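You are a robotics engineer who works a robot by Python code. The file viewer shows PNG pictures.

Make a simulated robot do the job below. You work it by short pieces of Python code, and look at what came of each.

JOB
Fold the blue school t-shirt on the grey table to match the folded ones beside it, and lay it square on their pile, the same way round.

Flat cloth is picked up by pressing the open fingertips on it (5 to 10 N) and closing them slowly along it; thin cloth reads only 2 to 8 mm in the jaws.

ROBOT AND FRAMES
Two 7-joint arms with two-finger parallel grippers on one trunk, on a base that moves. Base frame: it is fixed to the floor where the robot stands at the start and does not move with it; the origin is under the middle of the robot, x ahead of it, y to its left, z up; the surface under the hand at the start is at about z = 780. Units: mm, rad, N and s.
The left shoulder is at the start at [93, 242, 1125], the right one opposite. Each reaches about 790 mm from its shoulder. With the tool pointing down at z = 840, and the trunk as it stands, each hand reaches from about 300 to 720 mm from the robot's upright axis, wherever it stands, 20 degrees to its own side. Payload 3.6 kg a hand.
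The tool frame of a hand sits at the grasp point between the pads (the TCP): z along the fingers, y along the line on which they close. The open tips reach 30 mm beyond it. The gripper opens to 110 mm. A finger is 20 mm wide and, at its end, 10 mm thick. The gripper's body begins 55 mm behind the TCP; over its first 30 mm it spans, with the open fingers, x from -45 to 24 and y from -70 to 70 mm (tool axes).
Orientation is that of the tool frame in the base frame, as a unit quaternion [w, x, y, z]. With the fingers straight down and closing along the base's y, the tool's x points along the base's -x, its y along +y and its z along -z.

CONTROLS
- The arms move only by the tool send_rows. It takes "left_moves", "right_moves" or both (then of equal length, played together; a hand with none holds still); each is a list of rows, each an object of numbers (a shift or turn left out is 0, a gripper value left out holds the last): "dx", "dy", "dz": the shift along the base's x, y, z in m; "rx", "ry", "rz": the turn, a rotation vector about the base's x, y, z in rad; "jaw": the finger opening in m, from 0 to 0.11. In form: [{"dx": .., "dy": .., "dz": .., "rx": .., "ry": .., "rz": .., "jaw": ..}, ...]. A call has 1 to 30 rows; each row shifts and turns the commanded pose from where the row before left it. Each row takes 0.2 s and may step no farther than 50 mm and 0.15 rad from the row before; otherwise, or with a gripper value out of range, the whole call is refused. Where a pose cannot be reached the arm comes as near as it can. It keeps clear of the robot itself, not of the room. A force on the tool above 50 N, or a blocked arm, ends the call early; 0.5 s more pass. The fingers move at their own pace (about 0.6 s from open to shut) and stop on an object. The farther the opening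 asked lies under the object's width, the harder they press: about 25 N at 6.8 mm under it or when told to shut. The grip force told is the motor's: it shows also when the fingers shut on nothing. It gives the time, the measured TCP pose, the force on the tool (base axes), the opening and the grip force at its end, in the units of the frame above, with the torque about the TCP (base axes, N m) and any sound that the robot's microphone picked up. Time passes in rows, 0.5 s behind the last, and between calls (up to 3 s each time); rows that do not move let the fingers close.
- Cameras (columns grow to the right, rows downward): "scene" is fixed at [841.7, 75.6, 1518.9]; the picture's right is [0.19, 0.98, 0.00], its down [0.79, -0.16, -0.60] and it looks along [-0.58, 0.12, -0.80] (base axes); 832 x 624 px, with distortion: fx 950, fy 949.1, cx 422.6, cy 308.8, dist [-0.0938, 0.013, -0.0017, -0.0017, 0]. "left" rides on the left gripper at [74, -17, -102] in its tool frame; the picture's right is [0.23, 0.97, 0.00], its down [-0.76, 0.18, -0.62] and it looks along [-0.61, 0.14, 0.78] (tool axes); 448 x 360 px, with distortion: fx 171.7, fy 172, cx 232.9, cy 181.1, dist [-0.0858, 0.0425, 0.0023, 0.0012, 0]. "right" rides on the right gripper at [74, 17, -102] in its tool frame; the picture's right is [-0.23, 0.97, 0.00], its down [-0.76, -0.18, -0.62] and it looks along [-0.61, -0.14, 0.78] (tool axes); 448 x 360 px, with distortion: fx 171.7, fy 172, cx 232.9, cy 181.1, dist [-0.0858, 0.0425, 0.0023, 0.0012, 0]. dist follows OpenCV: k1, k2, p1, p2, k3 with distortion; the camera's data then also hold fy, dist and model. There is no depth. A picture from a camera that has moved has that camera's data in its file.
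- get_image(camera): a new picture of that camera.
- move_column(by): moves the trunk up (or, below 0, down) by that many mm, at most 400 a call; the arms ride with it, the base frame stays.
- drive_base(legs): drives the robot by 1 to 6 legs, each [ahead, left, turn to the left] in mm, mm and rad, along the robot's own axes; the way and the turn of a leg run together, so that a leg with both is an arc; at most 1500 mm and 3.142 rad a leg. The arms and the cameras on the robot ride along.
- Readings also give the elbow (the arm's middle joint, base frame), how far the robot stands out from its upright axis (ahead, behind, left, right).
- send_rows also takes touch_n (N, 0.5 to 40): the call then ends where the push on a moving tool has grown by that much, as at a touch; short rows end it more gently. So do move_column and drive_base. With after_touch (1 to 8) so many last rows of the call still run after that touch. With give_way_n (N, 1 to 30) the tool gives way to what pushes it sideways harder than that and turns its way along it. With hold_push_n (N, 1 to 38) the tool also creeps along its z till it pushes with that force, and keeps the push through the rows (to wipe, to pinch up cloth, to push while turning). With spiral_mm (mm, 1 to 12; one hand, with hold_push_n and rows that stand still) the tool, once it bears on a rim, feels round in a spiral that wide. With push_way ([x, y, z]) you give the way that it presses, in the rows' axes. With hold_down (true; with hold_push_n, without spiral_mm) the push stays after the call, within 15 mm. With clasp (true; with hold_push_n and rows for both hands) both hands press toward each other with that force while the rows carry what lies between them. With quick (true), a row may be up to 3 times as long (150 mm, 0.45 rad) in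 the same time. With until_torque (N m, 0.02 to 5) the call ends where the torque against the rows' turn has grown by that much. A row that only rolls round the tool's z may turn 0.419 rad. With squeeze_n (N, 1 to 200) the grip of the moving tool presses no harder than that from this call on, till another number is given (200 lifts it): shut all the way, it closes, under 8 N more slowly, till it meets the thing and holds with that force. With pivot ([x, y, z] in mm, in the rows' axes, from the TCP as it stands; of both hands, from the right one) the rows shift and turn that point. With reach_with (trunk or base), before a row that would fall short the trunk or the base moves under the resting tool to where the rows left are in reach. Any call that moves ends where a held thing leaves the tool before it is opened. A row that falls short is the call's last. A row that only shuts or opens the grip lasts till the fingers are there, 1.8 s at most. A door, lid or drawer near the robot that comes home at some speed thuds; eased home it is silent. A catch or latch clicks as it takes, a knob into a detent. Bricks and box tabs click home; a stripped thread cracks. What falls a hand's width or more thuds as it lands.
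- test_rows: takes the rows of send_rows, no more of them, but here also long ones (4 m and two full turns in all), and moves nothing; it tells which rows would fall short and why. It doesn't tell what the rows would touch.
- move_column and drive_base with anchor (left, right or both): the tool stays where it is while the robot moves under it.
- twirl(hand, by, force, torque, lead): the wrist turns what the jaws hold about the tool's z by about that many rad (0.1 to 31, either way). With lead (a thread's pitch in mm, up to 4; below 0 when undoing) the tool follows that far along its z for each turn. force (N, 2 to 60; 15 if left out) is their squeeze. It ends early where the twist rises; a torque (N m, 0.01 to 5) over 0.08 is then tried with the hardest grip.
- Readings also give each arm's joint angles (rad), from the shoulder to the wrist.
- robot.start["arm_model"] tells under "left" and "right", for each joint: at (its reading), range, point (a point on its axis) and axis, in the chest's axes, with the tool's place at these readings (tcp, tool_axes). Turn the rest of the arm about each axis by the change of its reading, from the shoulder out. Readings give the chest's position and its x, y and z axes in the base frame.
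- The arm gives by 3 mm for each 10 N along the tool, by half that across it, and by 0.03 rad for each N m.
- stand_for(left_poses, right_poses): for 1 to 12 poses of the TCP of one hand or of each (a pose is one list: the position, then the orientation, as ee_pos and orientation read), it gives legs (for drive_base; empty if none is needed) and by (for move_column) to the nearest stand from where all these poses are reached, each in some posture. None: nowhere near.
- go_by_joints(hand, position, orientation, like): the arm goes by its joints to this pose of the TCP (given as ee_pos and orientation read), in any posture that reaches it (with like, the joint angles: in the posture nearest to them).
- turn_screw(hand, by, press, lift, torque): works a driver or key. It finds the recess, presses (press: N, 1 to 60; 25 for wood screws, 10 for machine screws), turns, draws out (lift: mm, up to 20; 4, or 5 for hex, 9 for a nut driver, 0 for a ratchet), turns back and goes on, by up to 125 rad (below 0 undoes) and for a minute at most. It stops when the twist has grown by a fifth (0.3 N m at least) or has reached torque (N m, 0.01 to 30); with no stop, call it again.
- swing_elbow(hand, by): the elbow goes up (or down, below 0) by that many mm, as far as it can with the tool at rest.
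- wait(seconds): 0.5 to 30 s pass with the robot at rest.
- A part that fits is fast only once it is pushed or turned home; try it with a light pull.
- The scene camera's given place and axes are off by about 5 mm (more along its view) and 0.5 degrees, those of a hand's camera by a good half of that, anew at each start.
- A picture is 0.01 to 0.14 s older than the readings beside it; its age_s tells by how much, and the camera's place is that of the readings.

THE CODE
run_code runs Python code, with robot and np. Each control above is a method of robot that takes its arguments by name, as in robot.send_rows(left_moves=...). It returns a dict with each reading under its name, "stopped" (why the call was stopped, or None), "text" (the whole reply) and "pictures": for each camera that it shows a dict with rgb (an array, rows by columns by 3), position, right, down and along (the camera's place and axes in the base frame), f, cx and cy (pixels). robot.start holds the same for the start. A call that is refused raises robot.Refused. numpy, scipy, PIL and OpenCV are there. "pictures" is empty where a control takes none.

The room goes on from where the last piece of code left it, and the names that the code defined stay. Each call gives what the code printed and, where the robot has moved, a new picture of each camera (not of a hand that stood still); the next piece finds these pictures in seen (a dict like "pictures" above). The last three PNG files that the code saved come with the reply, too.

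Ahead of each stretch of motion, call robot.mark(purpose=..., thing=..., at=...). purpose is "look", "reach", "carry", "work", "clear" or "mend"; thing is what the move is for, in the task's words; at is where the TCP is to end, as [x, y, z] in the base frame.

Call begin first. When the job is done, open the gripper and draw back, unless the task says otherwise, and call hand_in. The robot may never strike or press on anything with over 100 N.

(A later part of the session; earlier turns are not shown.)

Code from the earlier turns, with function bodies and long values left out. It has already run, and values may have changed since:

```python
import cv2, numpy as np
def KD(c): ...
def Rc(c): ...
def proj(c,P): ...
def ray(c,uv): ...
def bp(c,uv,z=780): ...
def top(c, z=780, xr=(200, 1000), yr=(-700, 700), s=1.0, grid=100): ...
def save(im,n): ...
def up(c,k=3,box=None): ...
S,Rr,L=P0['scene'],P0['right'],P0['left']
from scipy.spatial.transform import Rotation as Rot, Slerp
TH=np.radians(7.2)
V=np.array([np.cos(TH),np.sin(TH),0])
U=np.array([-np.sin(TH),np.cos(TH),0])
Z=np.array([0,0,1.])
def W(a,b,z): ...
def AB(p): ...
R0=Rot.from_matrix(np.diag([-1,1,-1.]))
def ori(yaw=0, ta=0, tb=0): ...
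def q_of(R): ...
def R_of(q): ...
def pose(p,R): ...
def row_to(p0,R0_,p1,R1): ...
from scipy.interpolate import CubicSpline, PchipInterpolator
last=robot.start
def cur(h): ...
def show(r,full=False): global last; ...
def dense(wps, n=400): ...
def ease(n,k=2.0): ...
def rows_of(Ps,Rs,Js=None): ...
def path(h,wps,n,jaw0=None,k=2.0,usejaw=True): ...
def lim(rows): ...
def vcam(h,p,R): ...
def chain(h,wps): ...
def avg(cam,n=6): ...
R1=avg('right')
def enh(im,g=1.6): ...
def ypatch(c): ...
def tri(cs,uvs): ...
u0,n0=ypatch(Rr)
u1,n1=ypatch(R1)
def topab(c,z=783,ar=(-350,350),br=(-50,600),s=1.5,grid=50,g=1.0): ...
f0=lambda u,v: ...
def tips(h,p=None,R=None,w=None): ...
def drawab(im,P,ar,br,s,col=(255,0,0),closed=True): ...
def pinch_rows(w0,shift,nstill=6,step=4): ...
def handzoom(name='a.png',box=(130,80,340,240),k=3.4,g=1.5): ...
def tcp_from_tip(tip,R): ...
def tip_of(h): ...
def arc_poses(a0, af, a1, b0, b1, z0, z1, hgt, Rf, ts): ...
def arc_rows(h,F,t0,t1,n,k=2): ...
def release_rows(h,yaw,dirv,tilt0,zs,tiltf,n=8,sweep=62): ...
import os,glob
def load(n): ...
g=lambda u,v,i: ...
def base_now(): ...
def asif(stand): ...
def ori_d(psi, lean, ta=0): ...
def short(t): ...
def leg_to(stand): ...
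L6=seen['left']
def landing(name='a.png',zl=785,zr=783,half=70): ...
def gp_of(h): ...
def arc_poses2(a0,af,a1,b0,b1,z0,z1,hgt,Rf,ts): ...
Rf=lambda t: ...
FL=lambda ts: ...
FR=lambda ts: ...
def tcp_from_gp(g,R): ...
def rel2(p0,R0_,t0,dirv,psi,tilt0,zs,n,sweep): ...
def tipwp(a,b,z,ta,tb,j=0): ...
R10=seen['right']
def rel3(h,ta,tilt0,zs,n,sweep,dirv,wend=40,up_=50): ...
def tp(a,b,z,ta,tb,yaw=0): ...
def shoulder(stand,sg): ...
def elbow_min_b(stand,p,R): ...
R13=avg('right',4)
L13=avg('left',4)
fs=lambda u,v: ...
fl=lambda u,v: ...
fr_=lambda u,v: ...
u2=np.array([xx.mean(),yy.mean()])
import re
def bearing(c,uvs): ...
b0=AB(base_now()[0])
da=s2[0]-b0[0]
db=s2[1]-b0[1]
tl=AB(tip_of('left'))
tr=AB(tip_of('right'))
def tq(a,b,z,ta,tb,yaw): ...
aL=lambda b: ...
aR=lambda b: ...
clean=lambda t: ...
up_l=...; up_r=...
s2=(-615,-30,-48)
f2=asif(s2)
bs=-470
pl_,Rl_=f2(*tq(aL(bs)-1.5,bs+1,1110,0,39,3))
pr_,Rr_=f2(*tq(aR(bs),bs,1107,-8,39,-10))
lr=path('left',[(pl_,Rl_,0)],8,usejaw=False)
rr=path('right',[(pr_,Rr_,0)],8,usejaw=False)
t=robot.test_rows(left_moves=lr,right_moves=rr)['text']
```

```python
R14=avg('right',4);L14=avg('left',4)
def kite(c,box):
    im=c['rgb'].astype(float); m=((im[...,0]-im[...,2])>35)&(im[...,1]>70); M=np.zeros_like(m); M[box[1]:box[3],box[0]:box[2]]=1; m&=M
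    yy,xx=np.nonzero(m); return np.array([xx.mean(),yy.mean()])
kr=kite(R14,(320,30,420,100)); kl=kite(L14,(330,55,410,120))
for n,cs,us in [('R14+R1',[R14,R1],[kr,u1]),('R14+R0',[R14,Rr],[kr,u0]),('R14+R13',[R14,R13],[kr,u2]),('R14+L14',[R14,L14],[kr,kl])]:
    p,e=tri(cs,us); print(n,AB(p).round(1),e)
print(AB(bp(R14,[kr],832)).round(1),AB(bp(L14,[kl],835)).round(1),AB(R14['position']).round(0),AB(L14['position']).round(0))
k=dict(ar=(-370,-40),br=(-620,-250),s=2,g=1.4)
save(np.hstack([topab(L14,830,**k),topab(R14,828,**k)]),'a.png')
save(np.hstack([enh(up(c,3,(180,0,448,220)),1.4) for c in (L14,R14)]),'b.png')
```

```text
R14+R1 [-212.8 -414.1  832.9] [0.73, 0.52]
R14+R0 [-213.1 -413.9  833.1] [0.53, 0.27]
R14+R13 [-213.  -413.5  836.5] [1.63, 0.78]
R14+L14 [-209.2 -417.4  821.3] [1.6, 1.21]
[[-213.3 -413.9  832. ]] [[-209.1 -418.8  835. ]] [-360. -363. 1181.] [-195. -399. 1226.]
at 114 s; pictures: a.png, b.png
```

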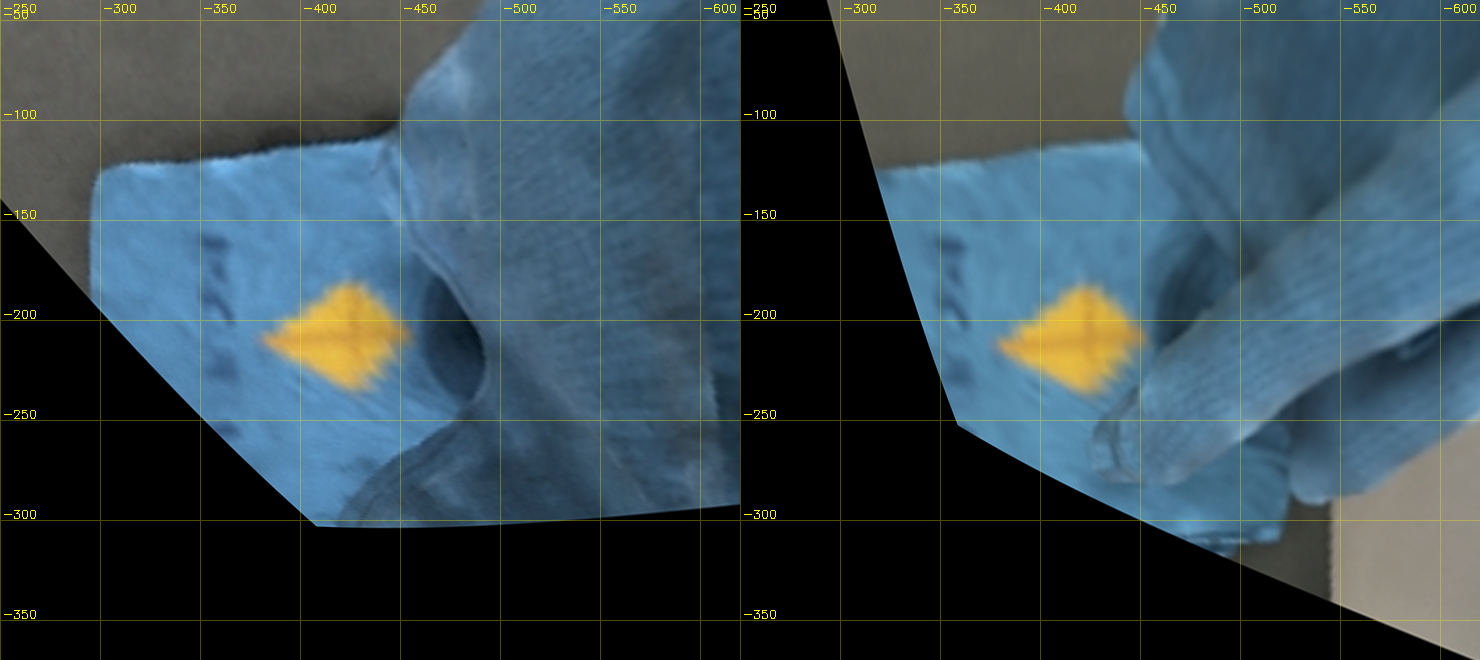

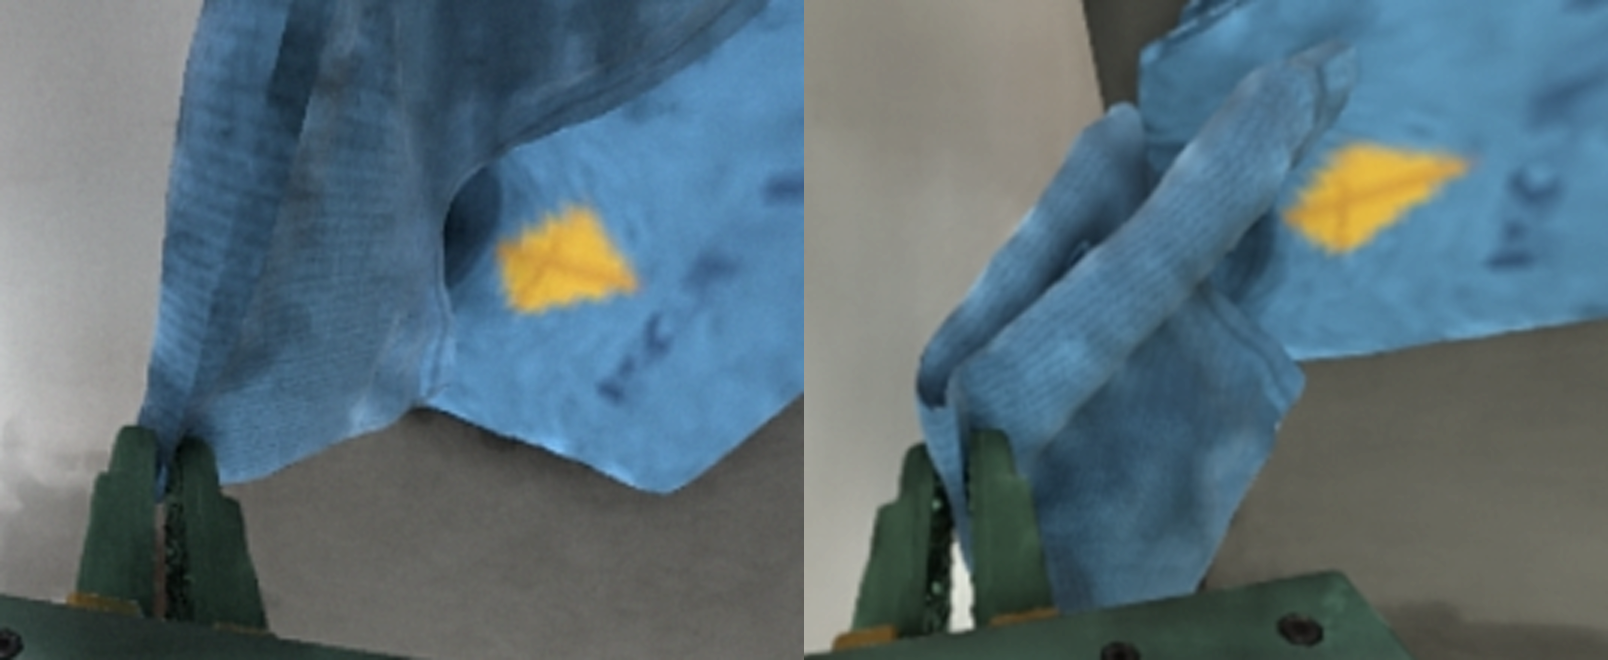

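```python
def lay_rows(way,n,k=2):
    lw=[tq(aL(b)-1+0,b-2,z+3,0,ln,3)+(0,) for b,z,ln,y in way]
    rw=[tq(aR(b),b,z,-8,ln,y)+(0,) for b,z,ln,y in way]
    # the same timing for both hands, taken from the tips' way
    p0=AB(tip_of('right')); pts=np.array([[p0[1],p0[2]]]+[[b,z] for b,z,_,_ in way]); s=np.r_[0,np.cumsum(np.linalg.norm(np.diff(pts,axis=0),axis=1))]
    t=np.clip(ease(n,k)*s[-1],0,s[-1]); out=[]
    for h,w in (('left',lw),('right',rw)):
        p,R=cur(h); Rs=Rot.concatenate([R]+[x[1] for x in w]); T=np.array([tip_of(h)]+[x[0]+x[1].apply([0,0,30]) for x in w])
        Rt=Slerp(s,Rs)(t); Pt=PchipInterpolator(s,T)(t)-Rt.apply([0,0,30]); out.append(rows_of(Pt,Rt))
    return out
lr,rr=lay_rows([(-535,1100,42,-16),(-570,1075,43,-18),(-570,1044,43,-18)],12)
t=robot.test_rows(left_moves=lr,right_moves=rr)['text']; print(lim(lr),lim(rr),clean(t))
if 'every row' in t:
    r=robot.send_rows(left_moves=lr,right_moves=rr); show(r); print(AB(tip_of('left')),AB(tip_of('right')),AB(r['right_elbow']))
    save(np.hstack([enh(up(robot.get_image(camera=h)['pictures'][h],3,(180,0,448,220)),1.4) for h in ('left','right')]),'b.png')
```

```text
(np.float64(16.3), np.float64(0.01)) (np.float64(16.2), np.float64(0.023)) every row is in reach
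t 116.8 stopped: None
  left xyz [536.0, -531.3, 1069.0] ab [-122.6 -551.8] F [-2.0, 0.6, -0.5] T [-0.08, -0.02, 0.06] w 5.8 g 24.8 elb [467.0, -133.0, 1118.0]
  right xyz [380.1, -549.1, 1065.6] ab [-279.5 -549.9] F [1.3, 0.1, 0.1] T [0.14, 0.05, 0.08] w 7.5 g 18.1 elb [76.9, -520.0, 1281.1]
[-122.53770707 -572.14297407 1046.96752752] [-275.746387   -570.24029711 1043.87239946] [-576.6871595  -483.03077548 1281.1       ]
at 118 s; pictures: scene, right, left, b.png
```

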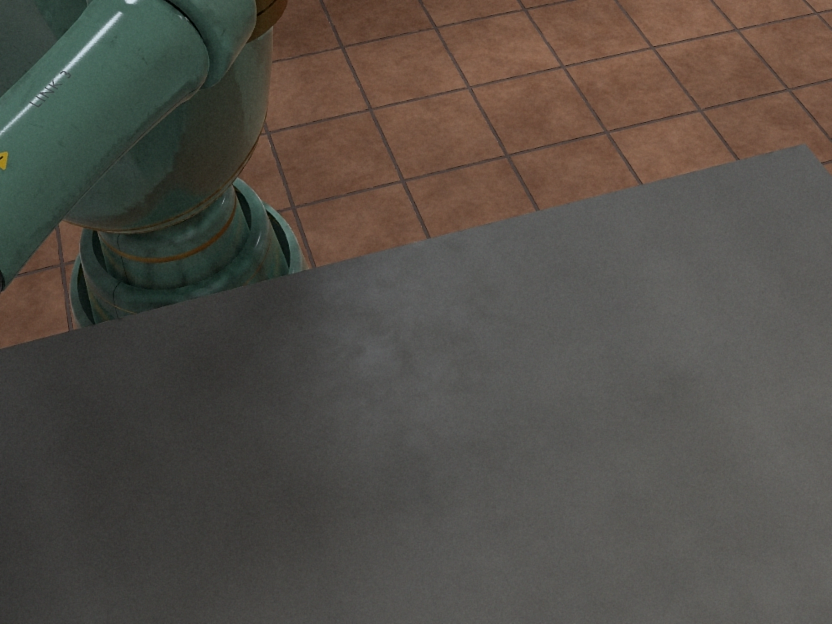

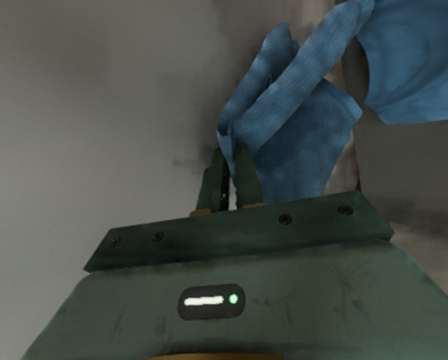

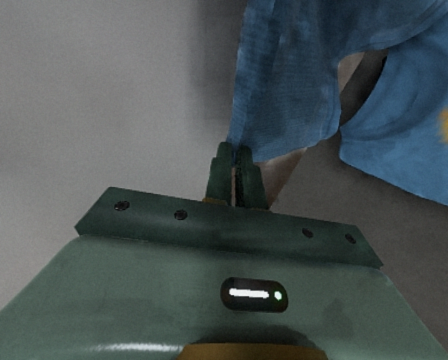

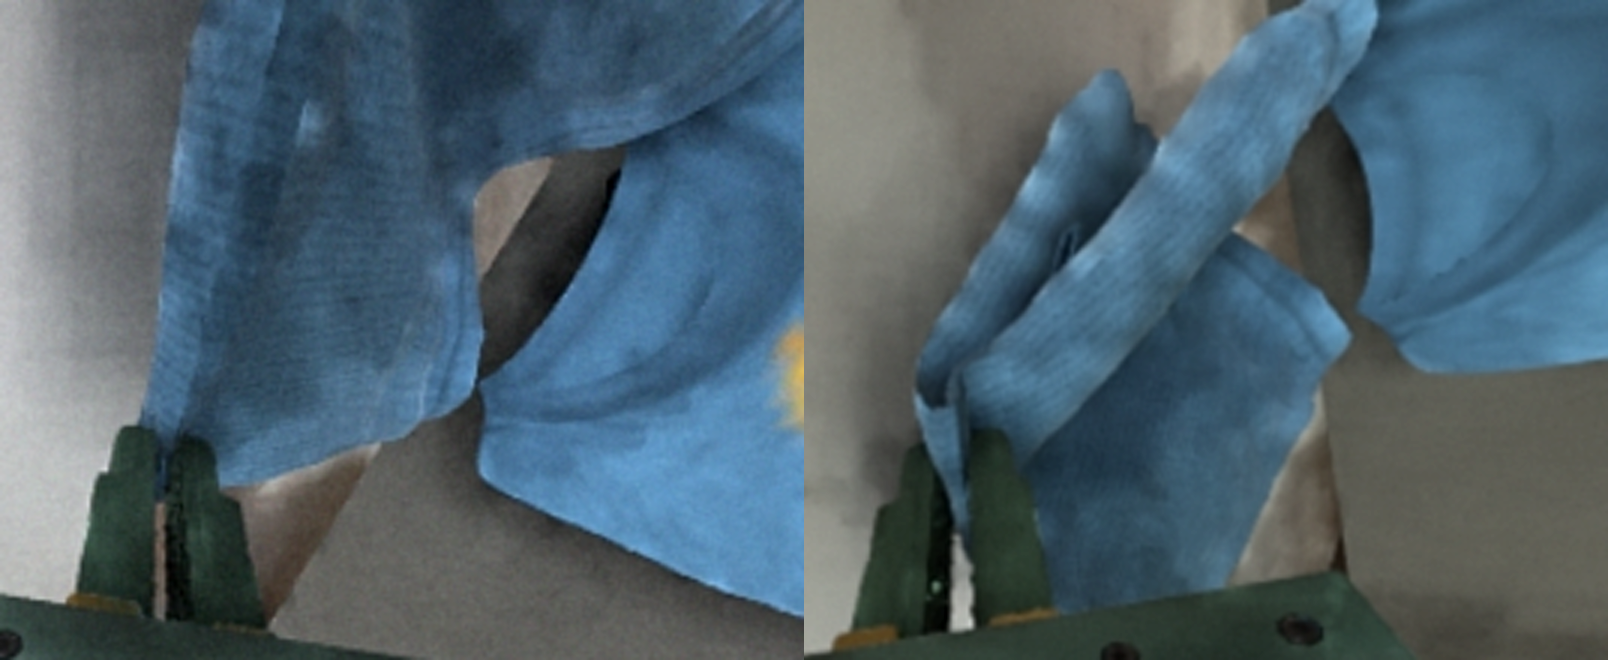

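```python
lr,rr=lay_rows([(-530,1033,43,-15),(-480,1014,42,-10),(-425,972,42,-4)],11)
t=robot.test_rows(left_moves=lr,right_moves=rr)['text']; print(lim(lr),lim(rr),clean(t))
if 'every row' in t:
    r=robot.send_rows(left_moves=lr,right_moves=rr); show(r); print(AB(tip_of('left')),AB(tip_of('right')),AB(r['right_elbow']))
    L15=robot.get_image(camera='left')['pictures']['left']; R15=robot.get_image(camera='right')['pictures']['right']
    save(np.hstack([enh(up(c,2.4,(110,0,448,230)),1.4) for c in (L15,R15)]),'b.png')
```

```text
(np.float64(18.5), np.float64(0.006)) (np.float64(18.5), np.float64(0.03)) every row is in reach
t 120.4 stopped: None
  left xyz [511.4, -388.5, 996.6] ab [-129.1 -407. ] F [-1.2, 0.6, -0.3] T [-0.06, -0.01, 0.03] w 5.8 g 24.9 elb [515.9, 15.9, 1056.9]
  right xyz [354.3, -406.3, 993.8] ab [-287.2 -405. ] F [0.5, -0.2, 0.4] T [0.15, -0.03, 0.05] w 7.5 g 17.6 elb [133.0, -462.0, 1270.0]
[-129.03154879 -427.234835    974.42903338] [-283.51708514 -425.11699319  971.86022101] [-513.76019721 -432.51931721 1270.        ]
at 121 s; pictures: scene, right, left, b.png
```

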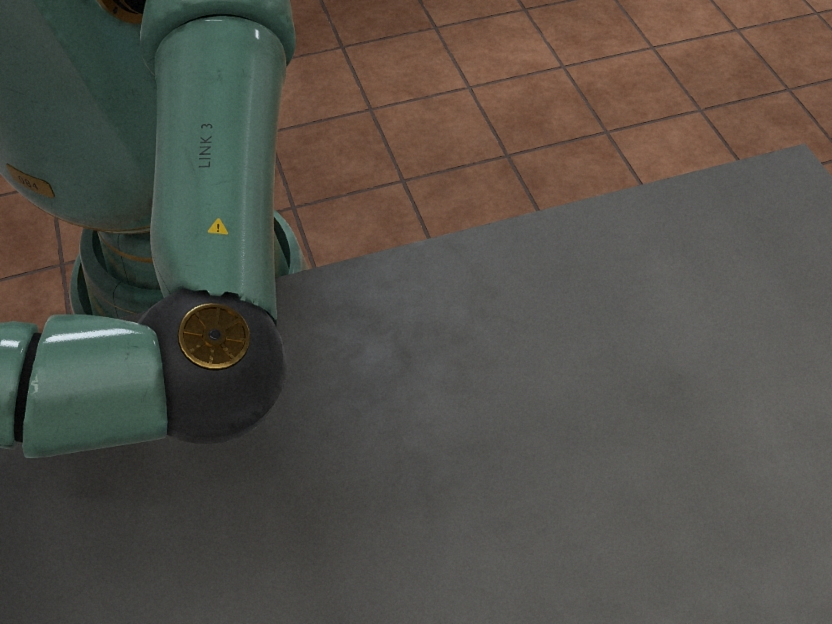

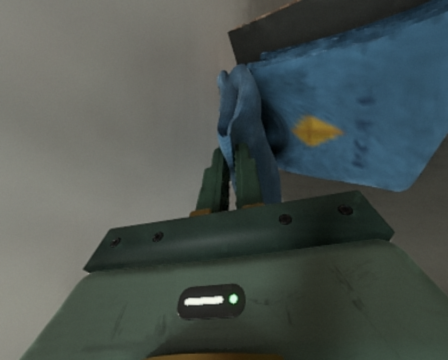

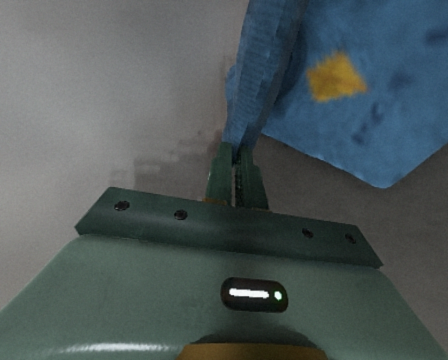

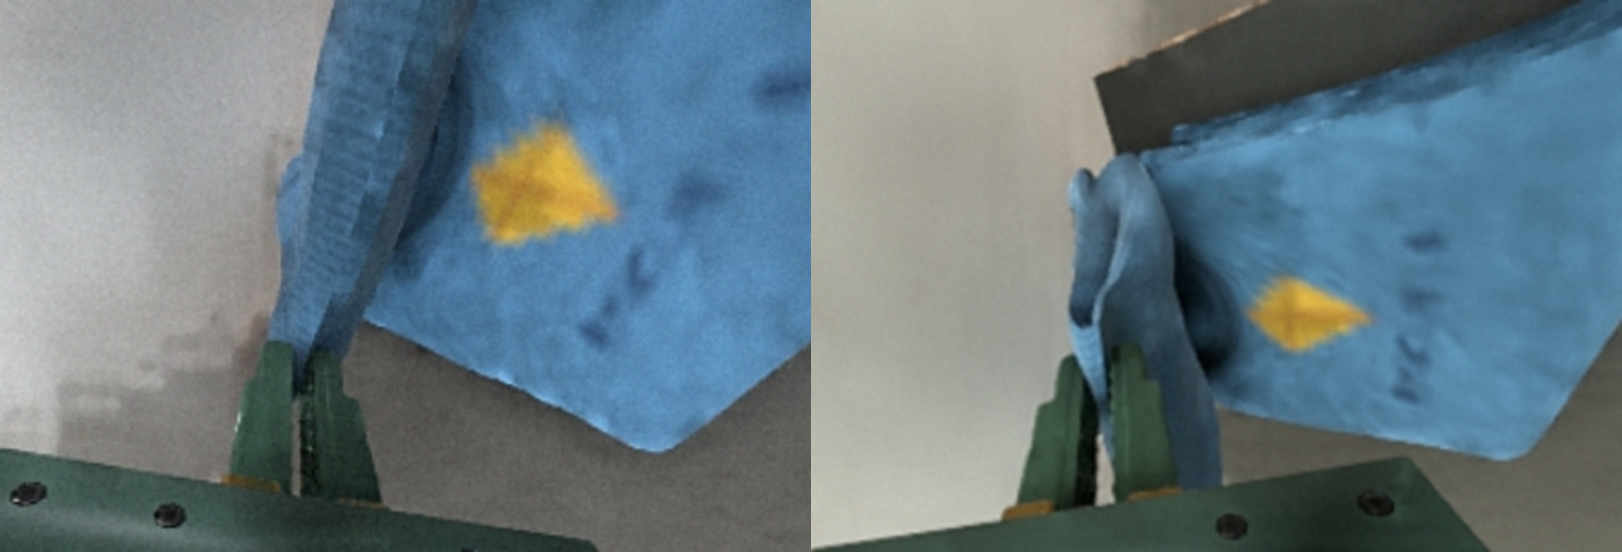

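```python
lr,rr=lay_rows([(-375,924,42,0),(-338,878,42,3),(-320,853,42,3)],11,k=2.5)
t=robot.test_rows(left_moves=lr,right_moves=rr)['text']; print(lim(lr),lim(rr),clean(t))
if 'every row' in t:
    r=robot.send_rows(left_moves=lr,right_moves=rr); show(r); print(AB(tip_of('left')),AB(tip_of('right')),AB(r['right_elbow']))
    L16=avg('left',3); R16=avg('right',3)
    save(np.hstack([enh(up(c,2.4,(40,0,378,230)),1.4) for c in (L16,R16)]),'b.png')
    k=dict(ar=(-370,-40),br=(-600,-230),s=2,g=1.4)
    save(np.hstack([topab(L16,850,**k),topab(R16,847,**k)]),'a.png')
```

```text
(np.float64(18.6), np.float64(0.002)) (np.float64(18.6), np.float64(0.019)) every row is in reach
t 123.0 stopped: None
  left xyz [491.8, -285.2, 878.5] ab [-135.6 -302.1] F [-0.8, 0.3, 0.0] T [-0.08, -0.03, 0.06] w 5.8 g 24.9 elb [493.9, 130.0, 1010.9]
  right xyz [335.2, -302.8, 875.3] ab [-293.2 -299.9] F [0.5, -0.8, 0.5] T [0.08, -0.03, -0.01] w 7.5 g 17.3 elb [194.9, -387.1, 1192.9]
[-135.68016662 -322.09475074  856.1498891 ] [-289.36349413 -319.86364199  853.22281199] [-442.96083801 -365.96805324 1192.9       ]
at 124 s; pictures: scene, right, left, b.png, a.png
```

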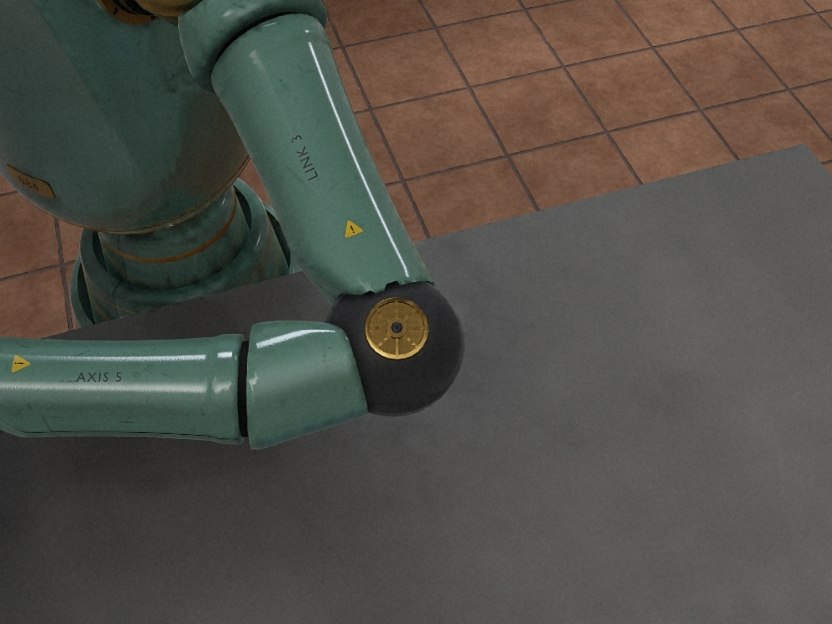

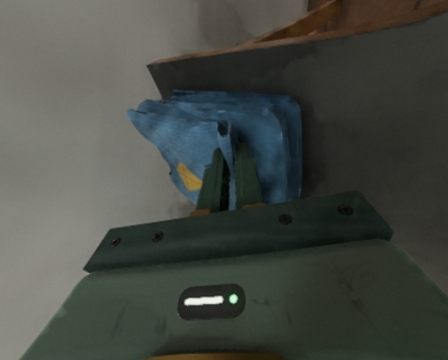

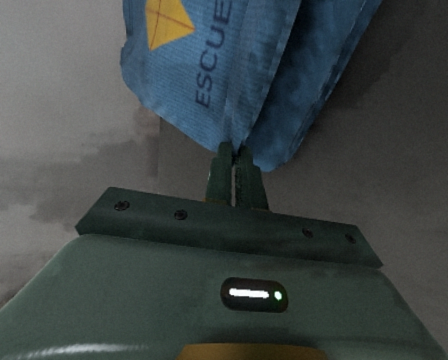

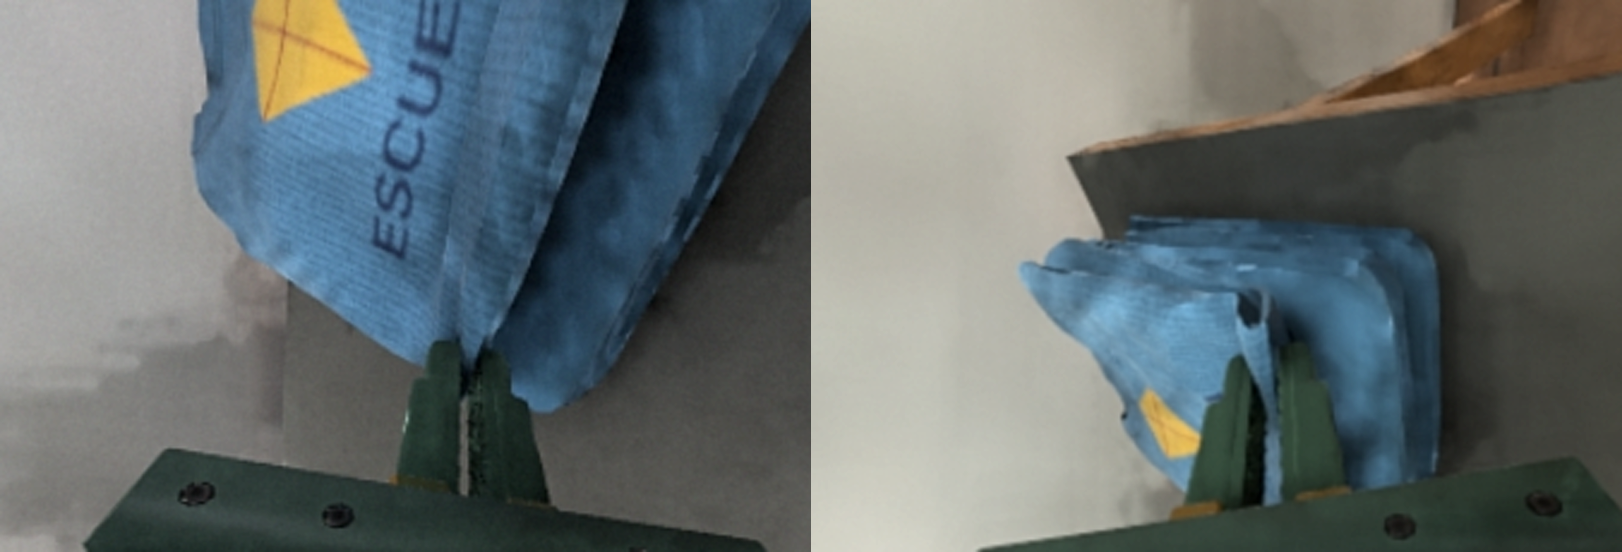

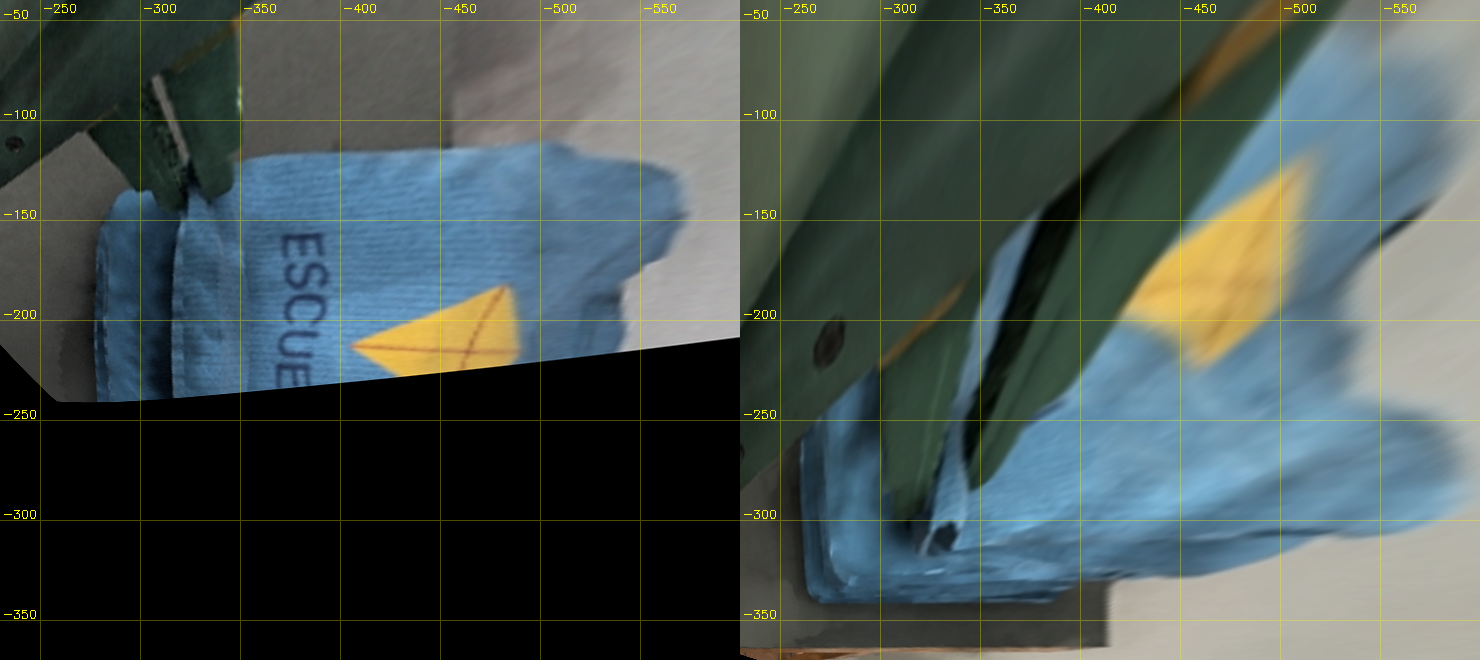

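```python
g1=lambda u,v:(np.array([u,v])+.5)/2.4-.5+np.array([40,0]); g2=lambda u,v:(np.array([u-811,v])+.5)/2.4-.5+np.array([40,0])
p,e=tri([L16,R16],[g1(265,122),g2(1172,457)]); print('kite far corner',AB(p).round(1),e)
print(AB(L16['position']).round(0),AB(R16['position']).round(0))
for z in (845,850,855,860,865):
    print(z,'tip',AB(bp(L16,[g1(372,70)],z))[0,:2].round(0),'text',AB(bp(L16,[g1(388,240)],z))[0,:2].round(0),'kite near',AB(bp(R16,[g2(1141,412)],z))[0,:2].round(0),'near shoulder',AB(bp(R16,[g2(1022,266)],z))[0,:2].round(0),'hem',AB(bp(R16,[g2(1058,243)],z))[0,:2].round(0))
save(enh(up(R16,6,(110,70,320,220)),1.6),'a.png')
```

```text
kite far corner [-186.1 -437.2  869.2] [3.77, 1.83]
[-208. -250.  969.] [-379. -226.  932.]
845 tip [-213. -411.] text [-159. -387.] kite near [-177. -512.] near shoulder [-301. -574.] hem [-324. -479.]
850 tip [-213. -405.] text [-161. -382.] kite near [-188. -496.] near shoulder [-305. -554.] hem [-327. -465.]
855 tip [-213. -398.] text [-163. -376.] kite near [-200. -480.] near shoulder [-310. -534.] hem [-330. -450.]
860 tip [-213. -392.] text [-165. -370.] kite near [-211. -463.] near shoulder [-314. -514.] hem [-333. -436.]
865 tip [-212. -385.] text [-167. -365.] kite near [-223. -447.] near shoulder [-319. -494.] hem [-336. -421.]
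at 124 s; pictures: a.png
```

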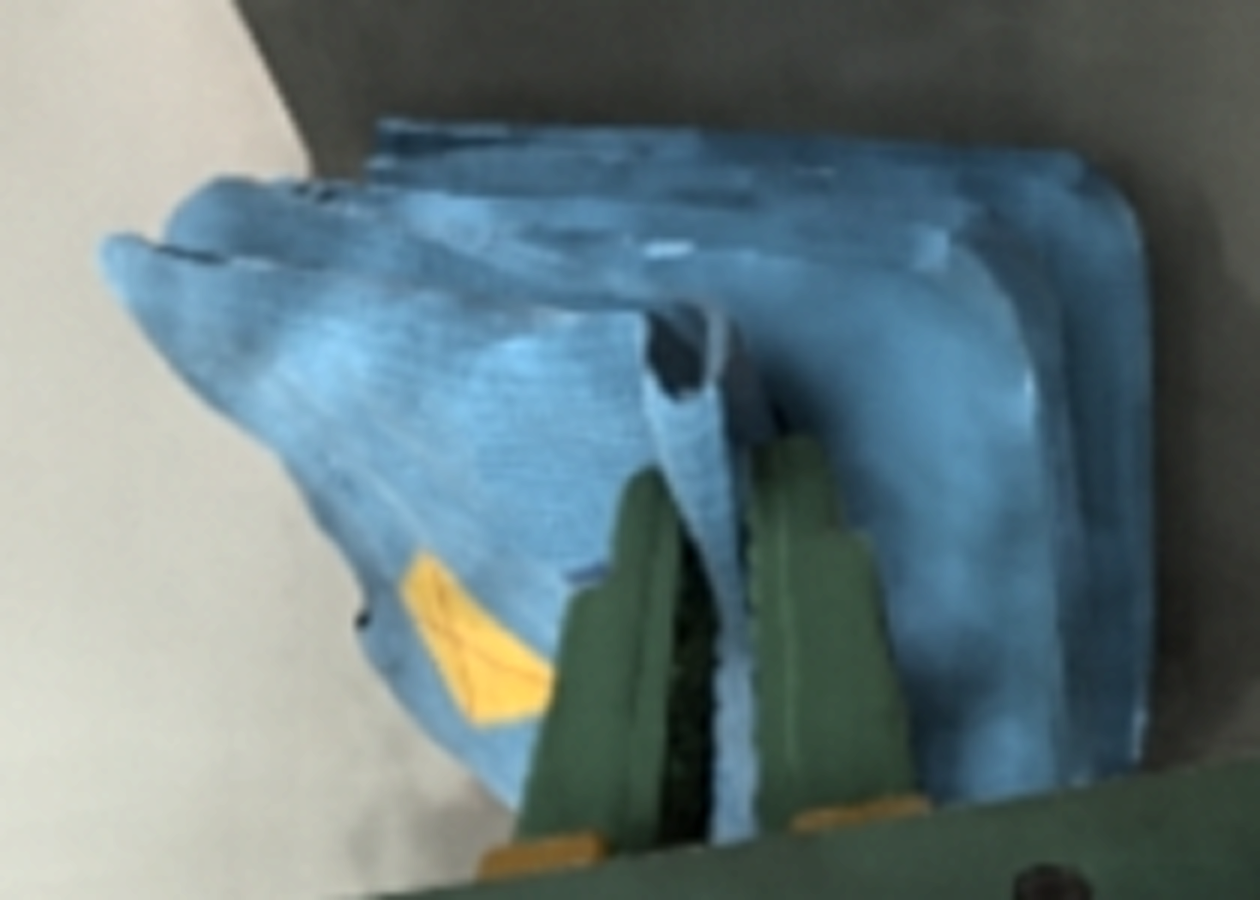

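```python
aL=lambda b:-132.5-0.052*(b+321); aR=lambda b:-287.5-0.052*(b+321)
l1,r1=lay_rows([(-308,852,42,3)],3,k=1)
def out_rows(h,n=14):
    off=(-1,-2,3,0) if h=='left' else (0,0,0,-8); A=aL if h=='left' else aR
    wps=[]
    for b,z,ln,j,da in [(-308,852,42,19,0),(-296,853,34,24,0),(-268,852,24,28,0),(-248,885,20,40,5),(-250,990,22,70,35)]:
        p,R=tq(A(b)+off[0]+da*(1 if h=='right' else 1.6),b+off[1],z+off[2],off[3],ln,3); wps.append((p,R,j))
    s,fp,fr,fj=dense(wps); t=np.clip(ease(n,2)*s[-1],0,s[-1])
    return [dict(jaw=0.019)]+rows_of(fp(t),fr(t),fj(t))
l2=out_rows('left'); r2=out_rows('right')
t=robot.test_rows(left_moves=l1+l2,right_moves=r1+r2)['text']; print(lim(l1+l2),lim(r1+r2),clean(t))
if 'every row' in t:
    r=robot.send_rows(left_moves=l1,right_moves=r1); show(r)
    robot.mark(purpose='clear',thing='folded blue t-shirt on the pile',at=tq(aR(-250)+35,-250,990,-8,22,3)[0].round().tolist())
    r=robot.send_rows(left_moves=l2,right_moves=r2); show(r); print(AB(tip_of('left')),AB(tip_of('right')))
    L17=avg('left',4); R17=avg('right',4)
    save(np.hstack([enh(up(c,3,(20,0,290,230)),1.4) for c in (L17,R17)]),'b.png')
    k=dict(ar=(-370,-40),br=(-600,-230),s=2,g=1.4)
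    save(np.hstack([topab(L17,858,**k),topab(R17,855,**k)]),'a.png')
```

```text
(np.float64(22.8), np.float64(0.065)) (np.float64(23.1), np.float64(0.063)) every row is in reach
t 125.2 stopped: None
  left xyz [492.2, -272.9, 877.6] ab [-133.7 -289.9] F [-1.2, 0.1, -0.2] T [-0.09, -0.05, 0.07] w 5.8 g 25.1 elb [491.3, 142.0, 1016.1]
  right xyz [335.3, -290.9, 874.1] ab [-291.6 -288.1] F [0.6, -0.7, 0.9] T [0.12, -0.03, -0.02] w 7.5 g 17.1 elb [197.2, -381.9, 1184.0]
t 129.0 stopped: None
  left xyz [539.3, -217.6, 1020.7] ab [ -80. -241.] F [-0.2, 0.4, -0.1] T [-0.05, -0.03, 0.0] w 68.7 g 0.2 elb [515.1, 128.0, 1109.1]
  right xyz [360.1, -238.1, 1017.2] ab [-260.4 -238.8] F [-0.2, -0.4, 0.6] T [0.09, -0.01, 0.01] w 68.7 g 0.0 elb [170.0, -409.9, 1246.9]
[ -80.13811891 -252.10838804  992.84481577] [-256.38210674 -249.87932687  989.59101196]
at 129 s; pictures: scene, right, left, b.png, a.png
```

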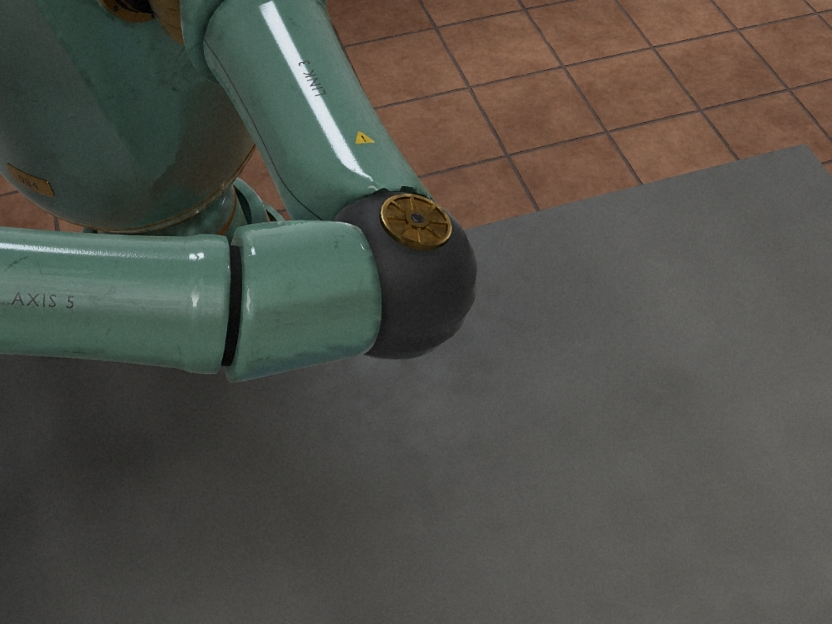

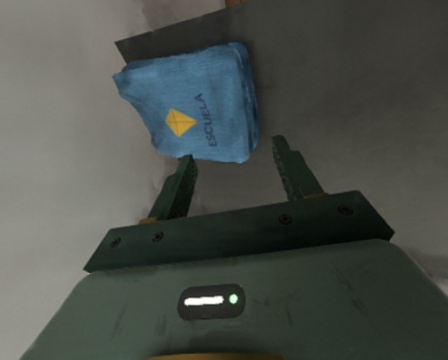

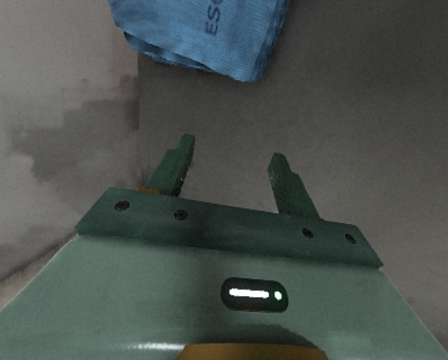

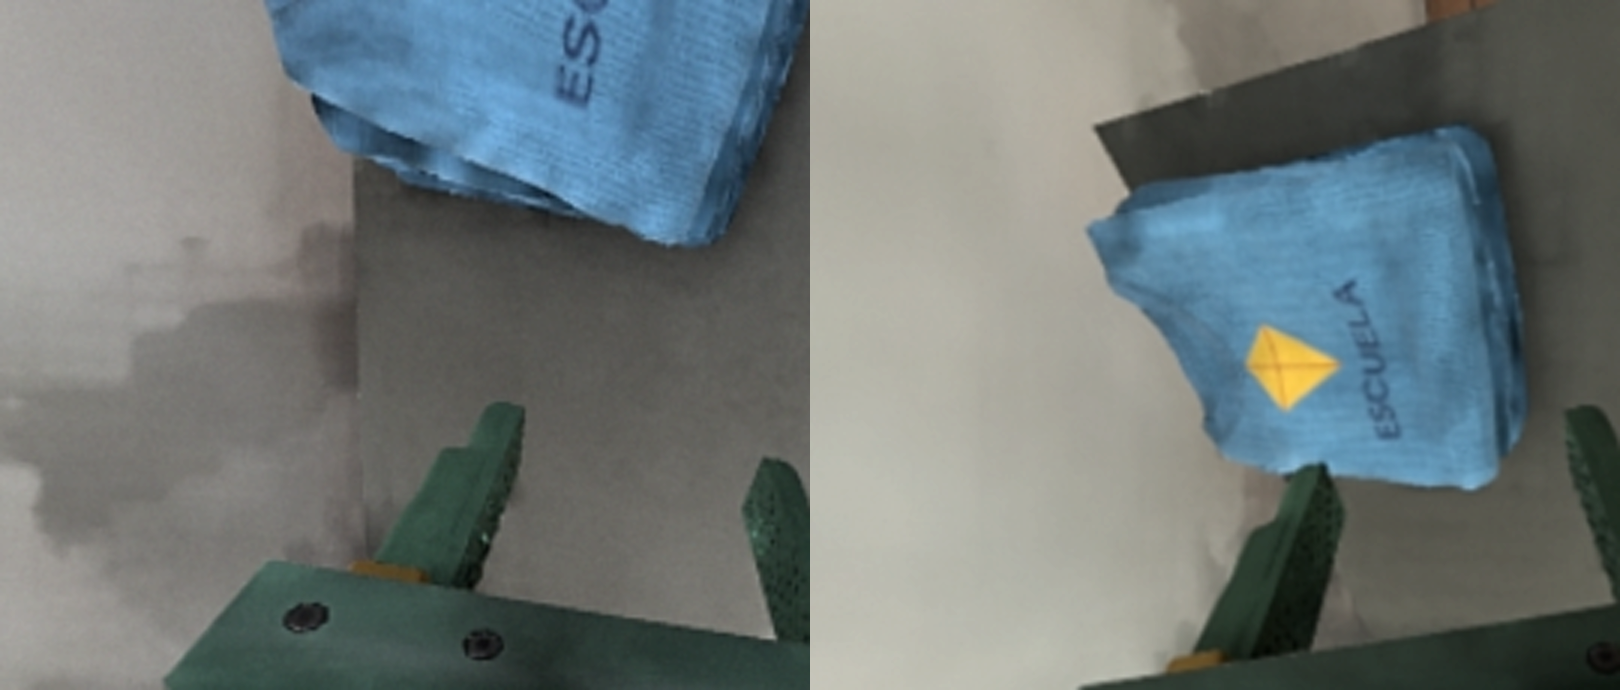

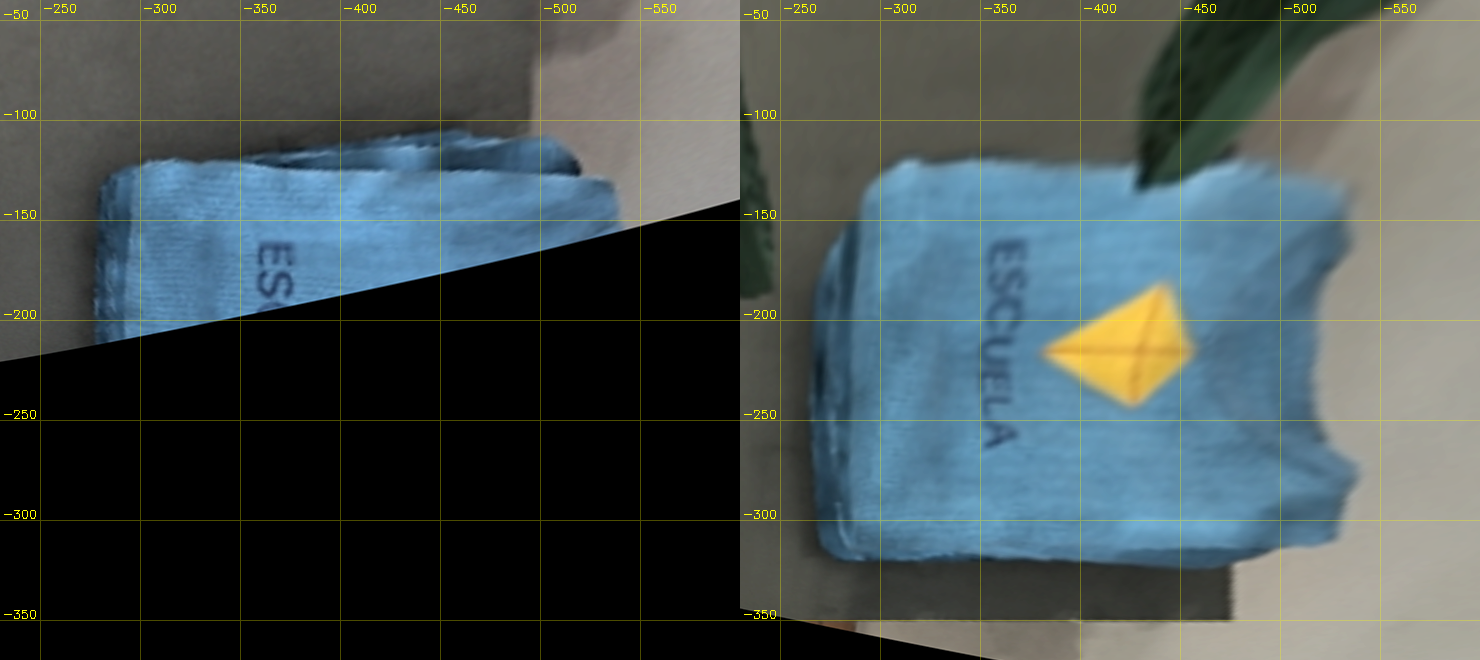

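```python
h1=lambda u,v:(np.array([u,v])+.5)/3-.5+np.array([20,0]); h2=lambda u,v:(np.array([u-810,v])+.5)/3-.5+np.array([20,0])
for n,a,b in [('E',(574,92),(1387,432)),('far shoulder',(289,76),(1224,456)),('far fold corner',(672,243),(1478,488))]:
    p,e=tri([L17,R17],[h1(*a),h2(*b)]); print(n,AB(p).round(1),e)
def blue(im):
    f=im.astype(float); return ((f[...,2]-f[...,0])>0.28*f[...,2])&(f[...,2]>45)
k=dict(ar=(-370,-40),br=(-600,-230),s=2,grid=0,g=1.4)
old=topab(R1,824,**k); new=topab(R17,853,**k)
res=new.copy()
for nm,im,col in (('pile',old,(255,0,0)),('new',new,(0,255,0))):
    m=blue(im).astype(np.uint8); m[:,:int((-230+289)*2)]=0
    m=cv2.morphologyEx(m,cv2.MORPH_OPEN,np.ones((5,5),np.uint8))
    c=max(cv2.findContours(m,cv2.RETR_EXTERNAL,cv2.CHAIN_APPROX_NONE)[0],key=cv2.contourArea)
    (cx,cy),(w,h),ang=cv2.minAreaRect(c); M=cv2.moments(c)
    print(nm,'centroid a,b',round(-40-M['m01']/M['m00']/2,1),round(-230-M['m10']/M['m00']/2,1),'size',round(w/2),round(h/2),'angle',round(ang,1),'area cm2',round(M['m00']/400))
    cv2.drawContours(res,[c],-1,col,1)
save(res,'a.png')
save(np.hstack([enh(up(L17,5,(100,0,300,100)),1.6)]),'b.png')
save(enh(up(R17,6,(100,25,275,175)),1.5),'c.png')
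```

```text
E [-164.8 -366.6  854.7] [1.49, 0.92]
far shoulder [-130.  -540.8  849.7] [1.33, 0.58]
far fold corner [-121.8 -305.6  854.9] [1.42, 1.0]
pile centroid a,b -213.8 -409.4 size 204 251 angle 86.0 area cm2 465
new centroid a,b -221.7 -406.3 size 206 248 angle 90.0 area cm2 463
at 129 s; pictures: a.png, b.png, c.png
```

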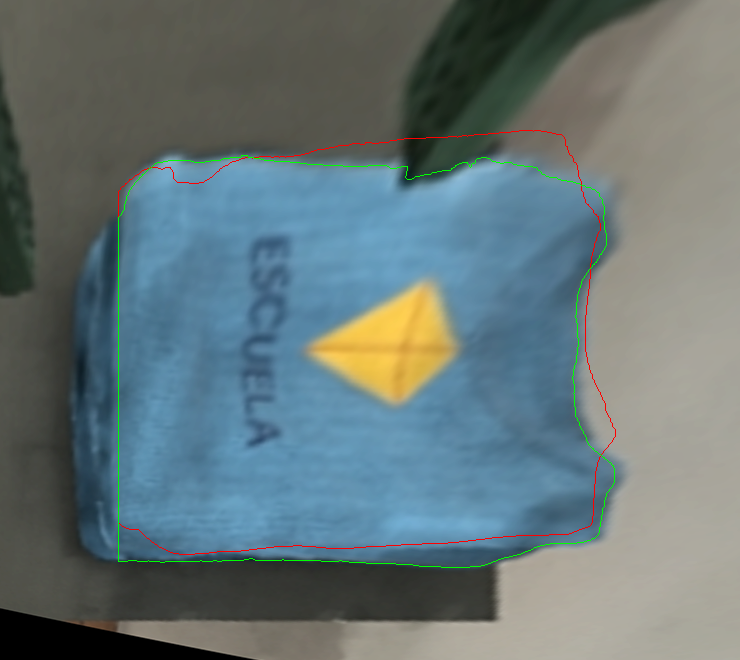

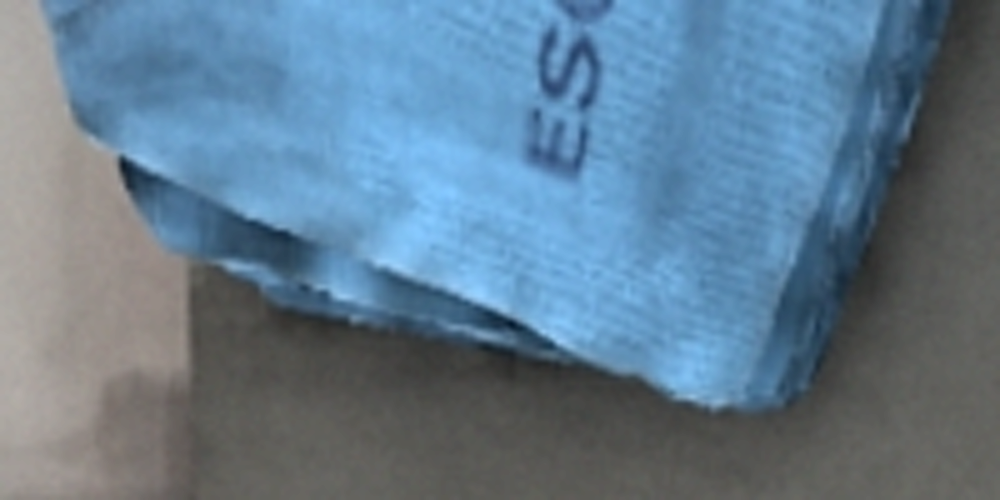

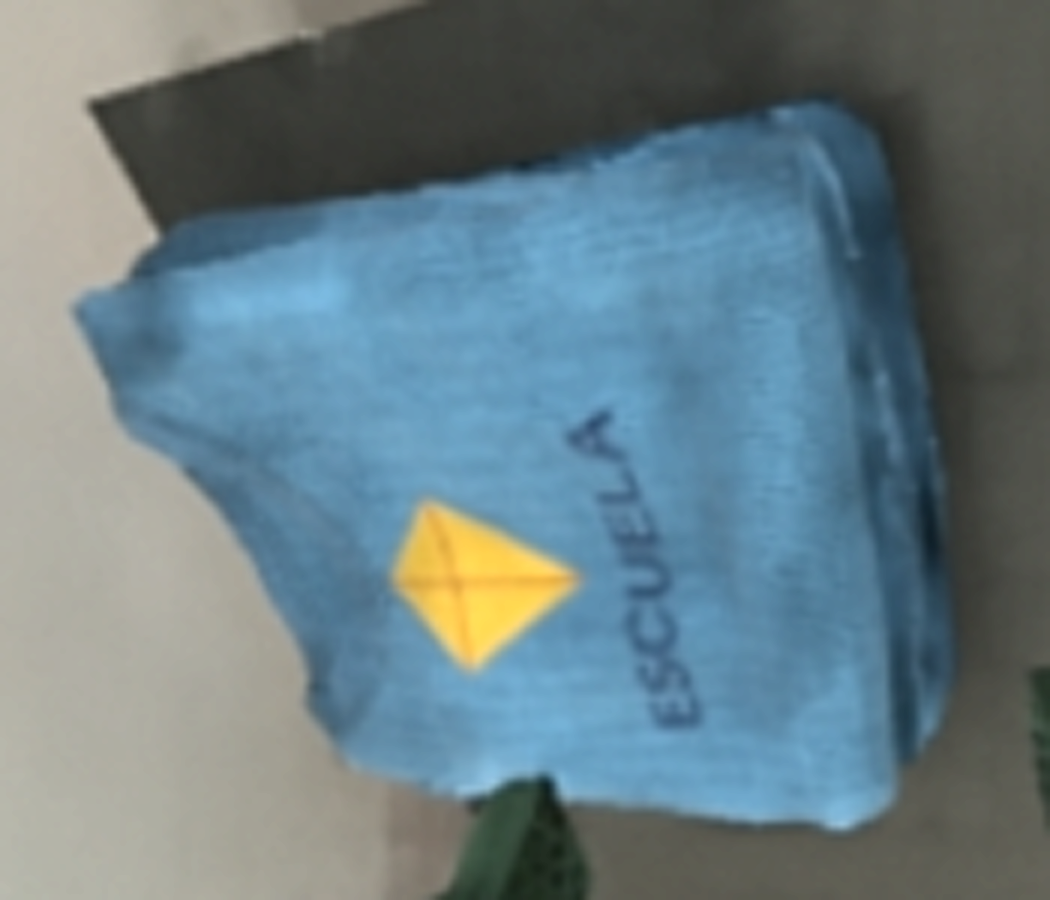

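Request:
hand_in()

```text
Handed in.
```

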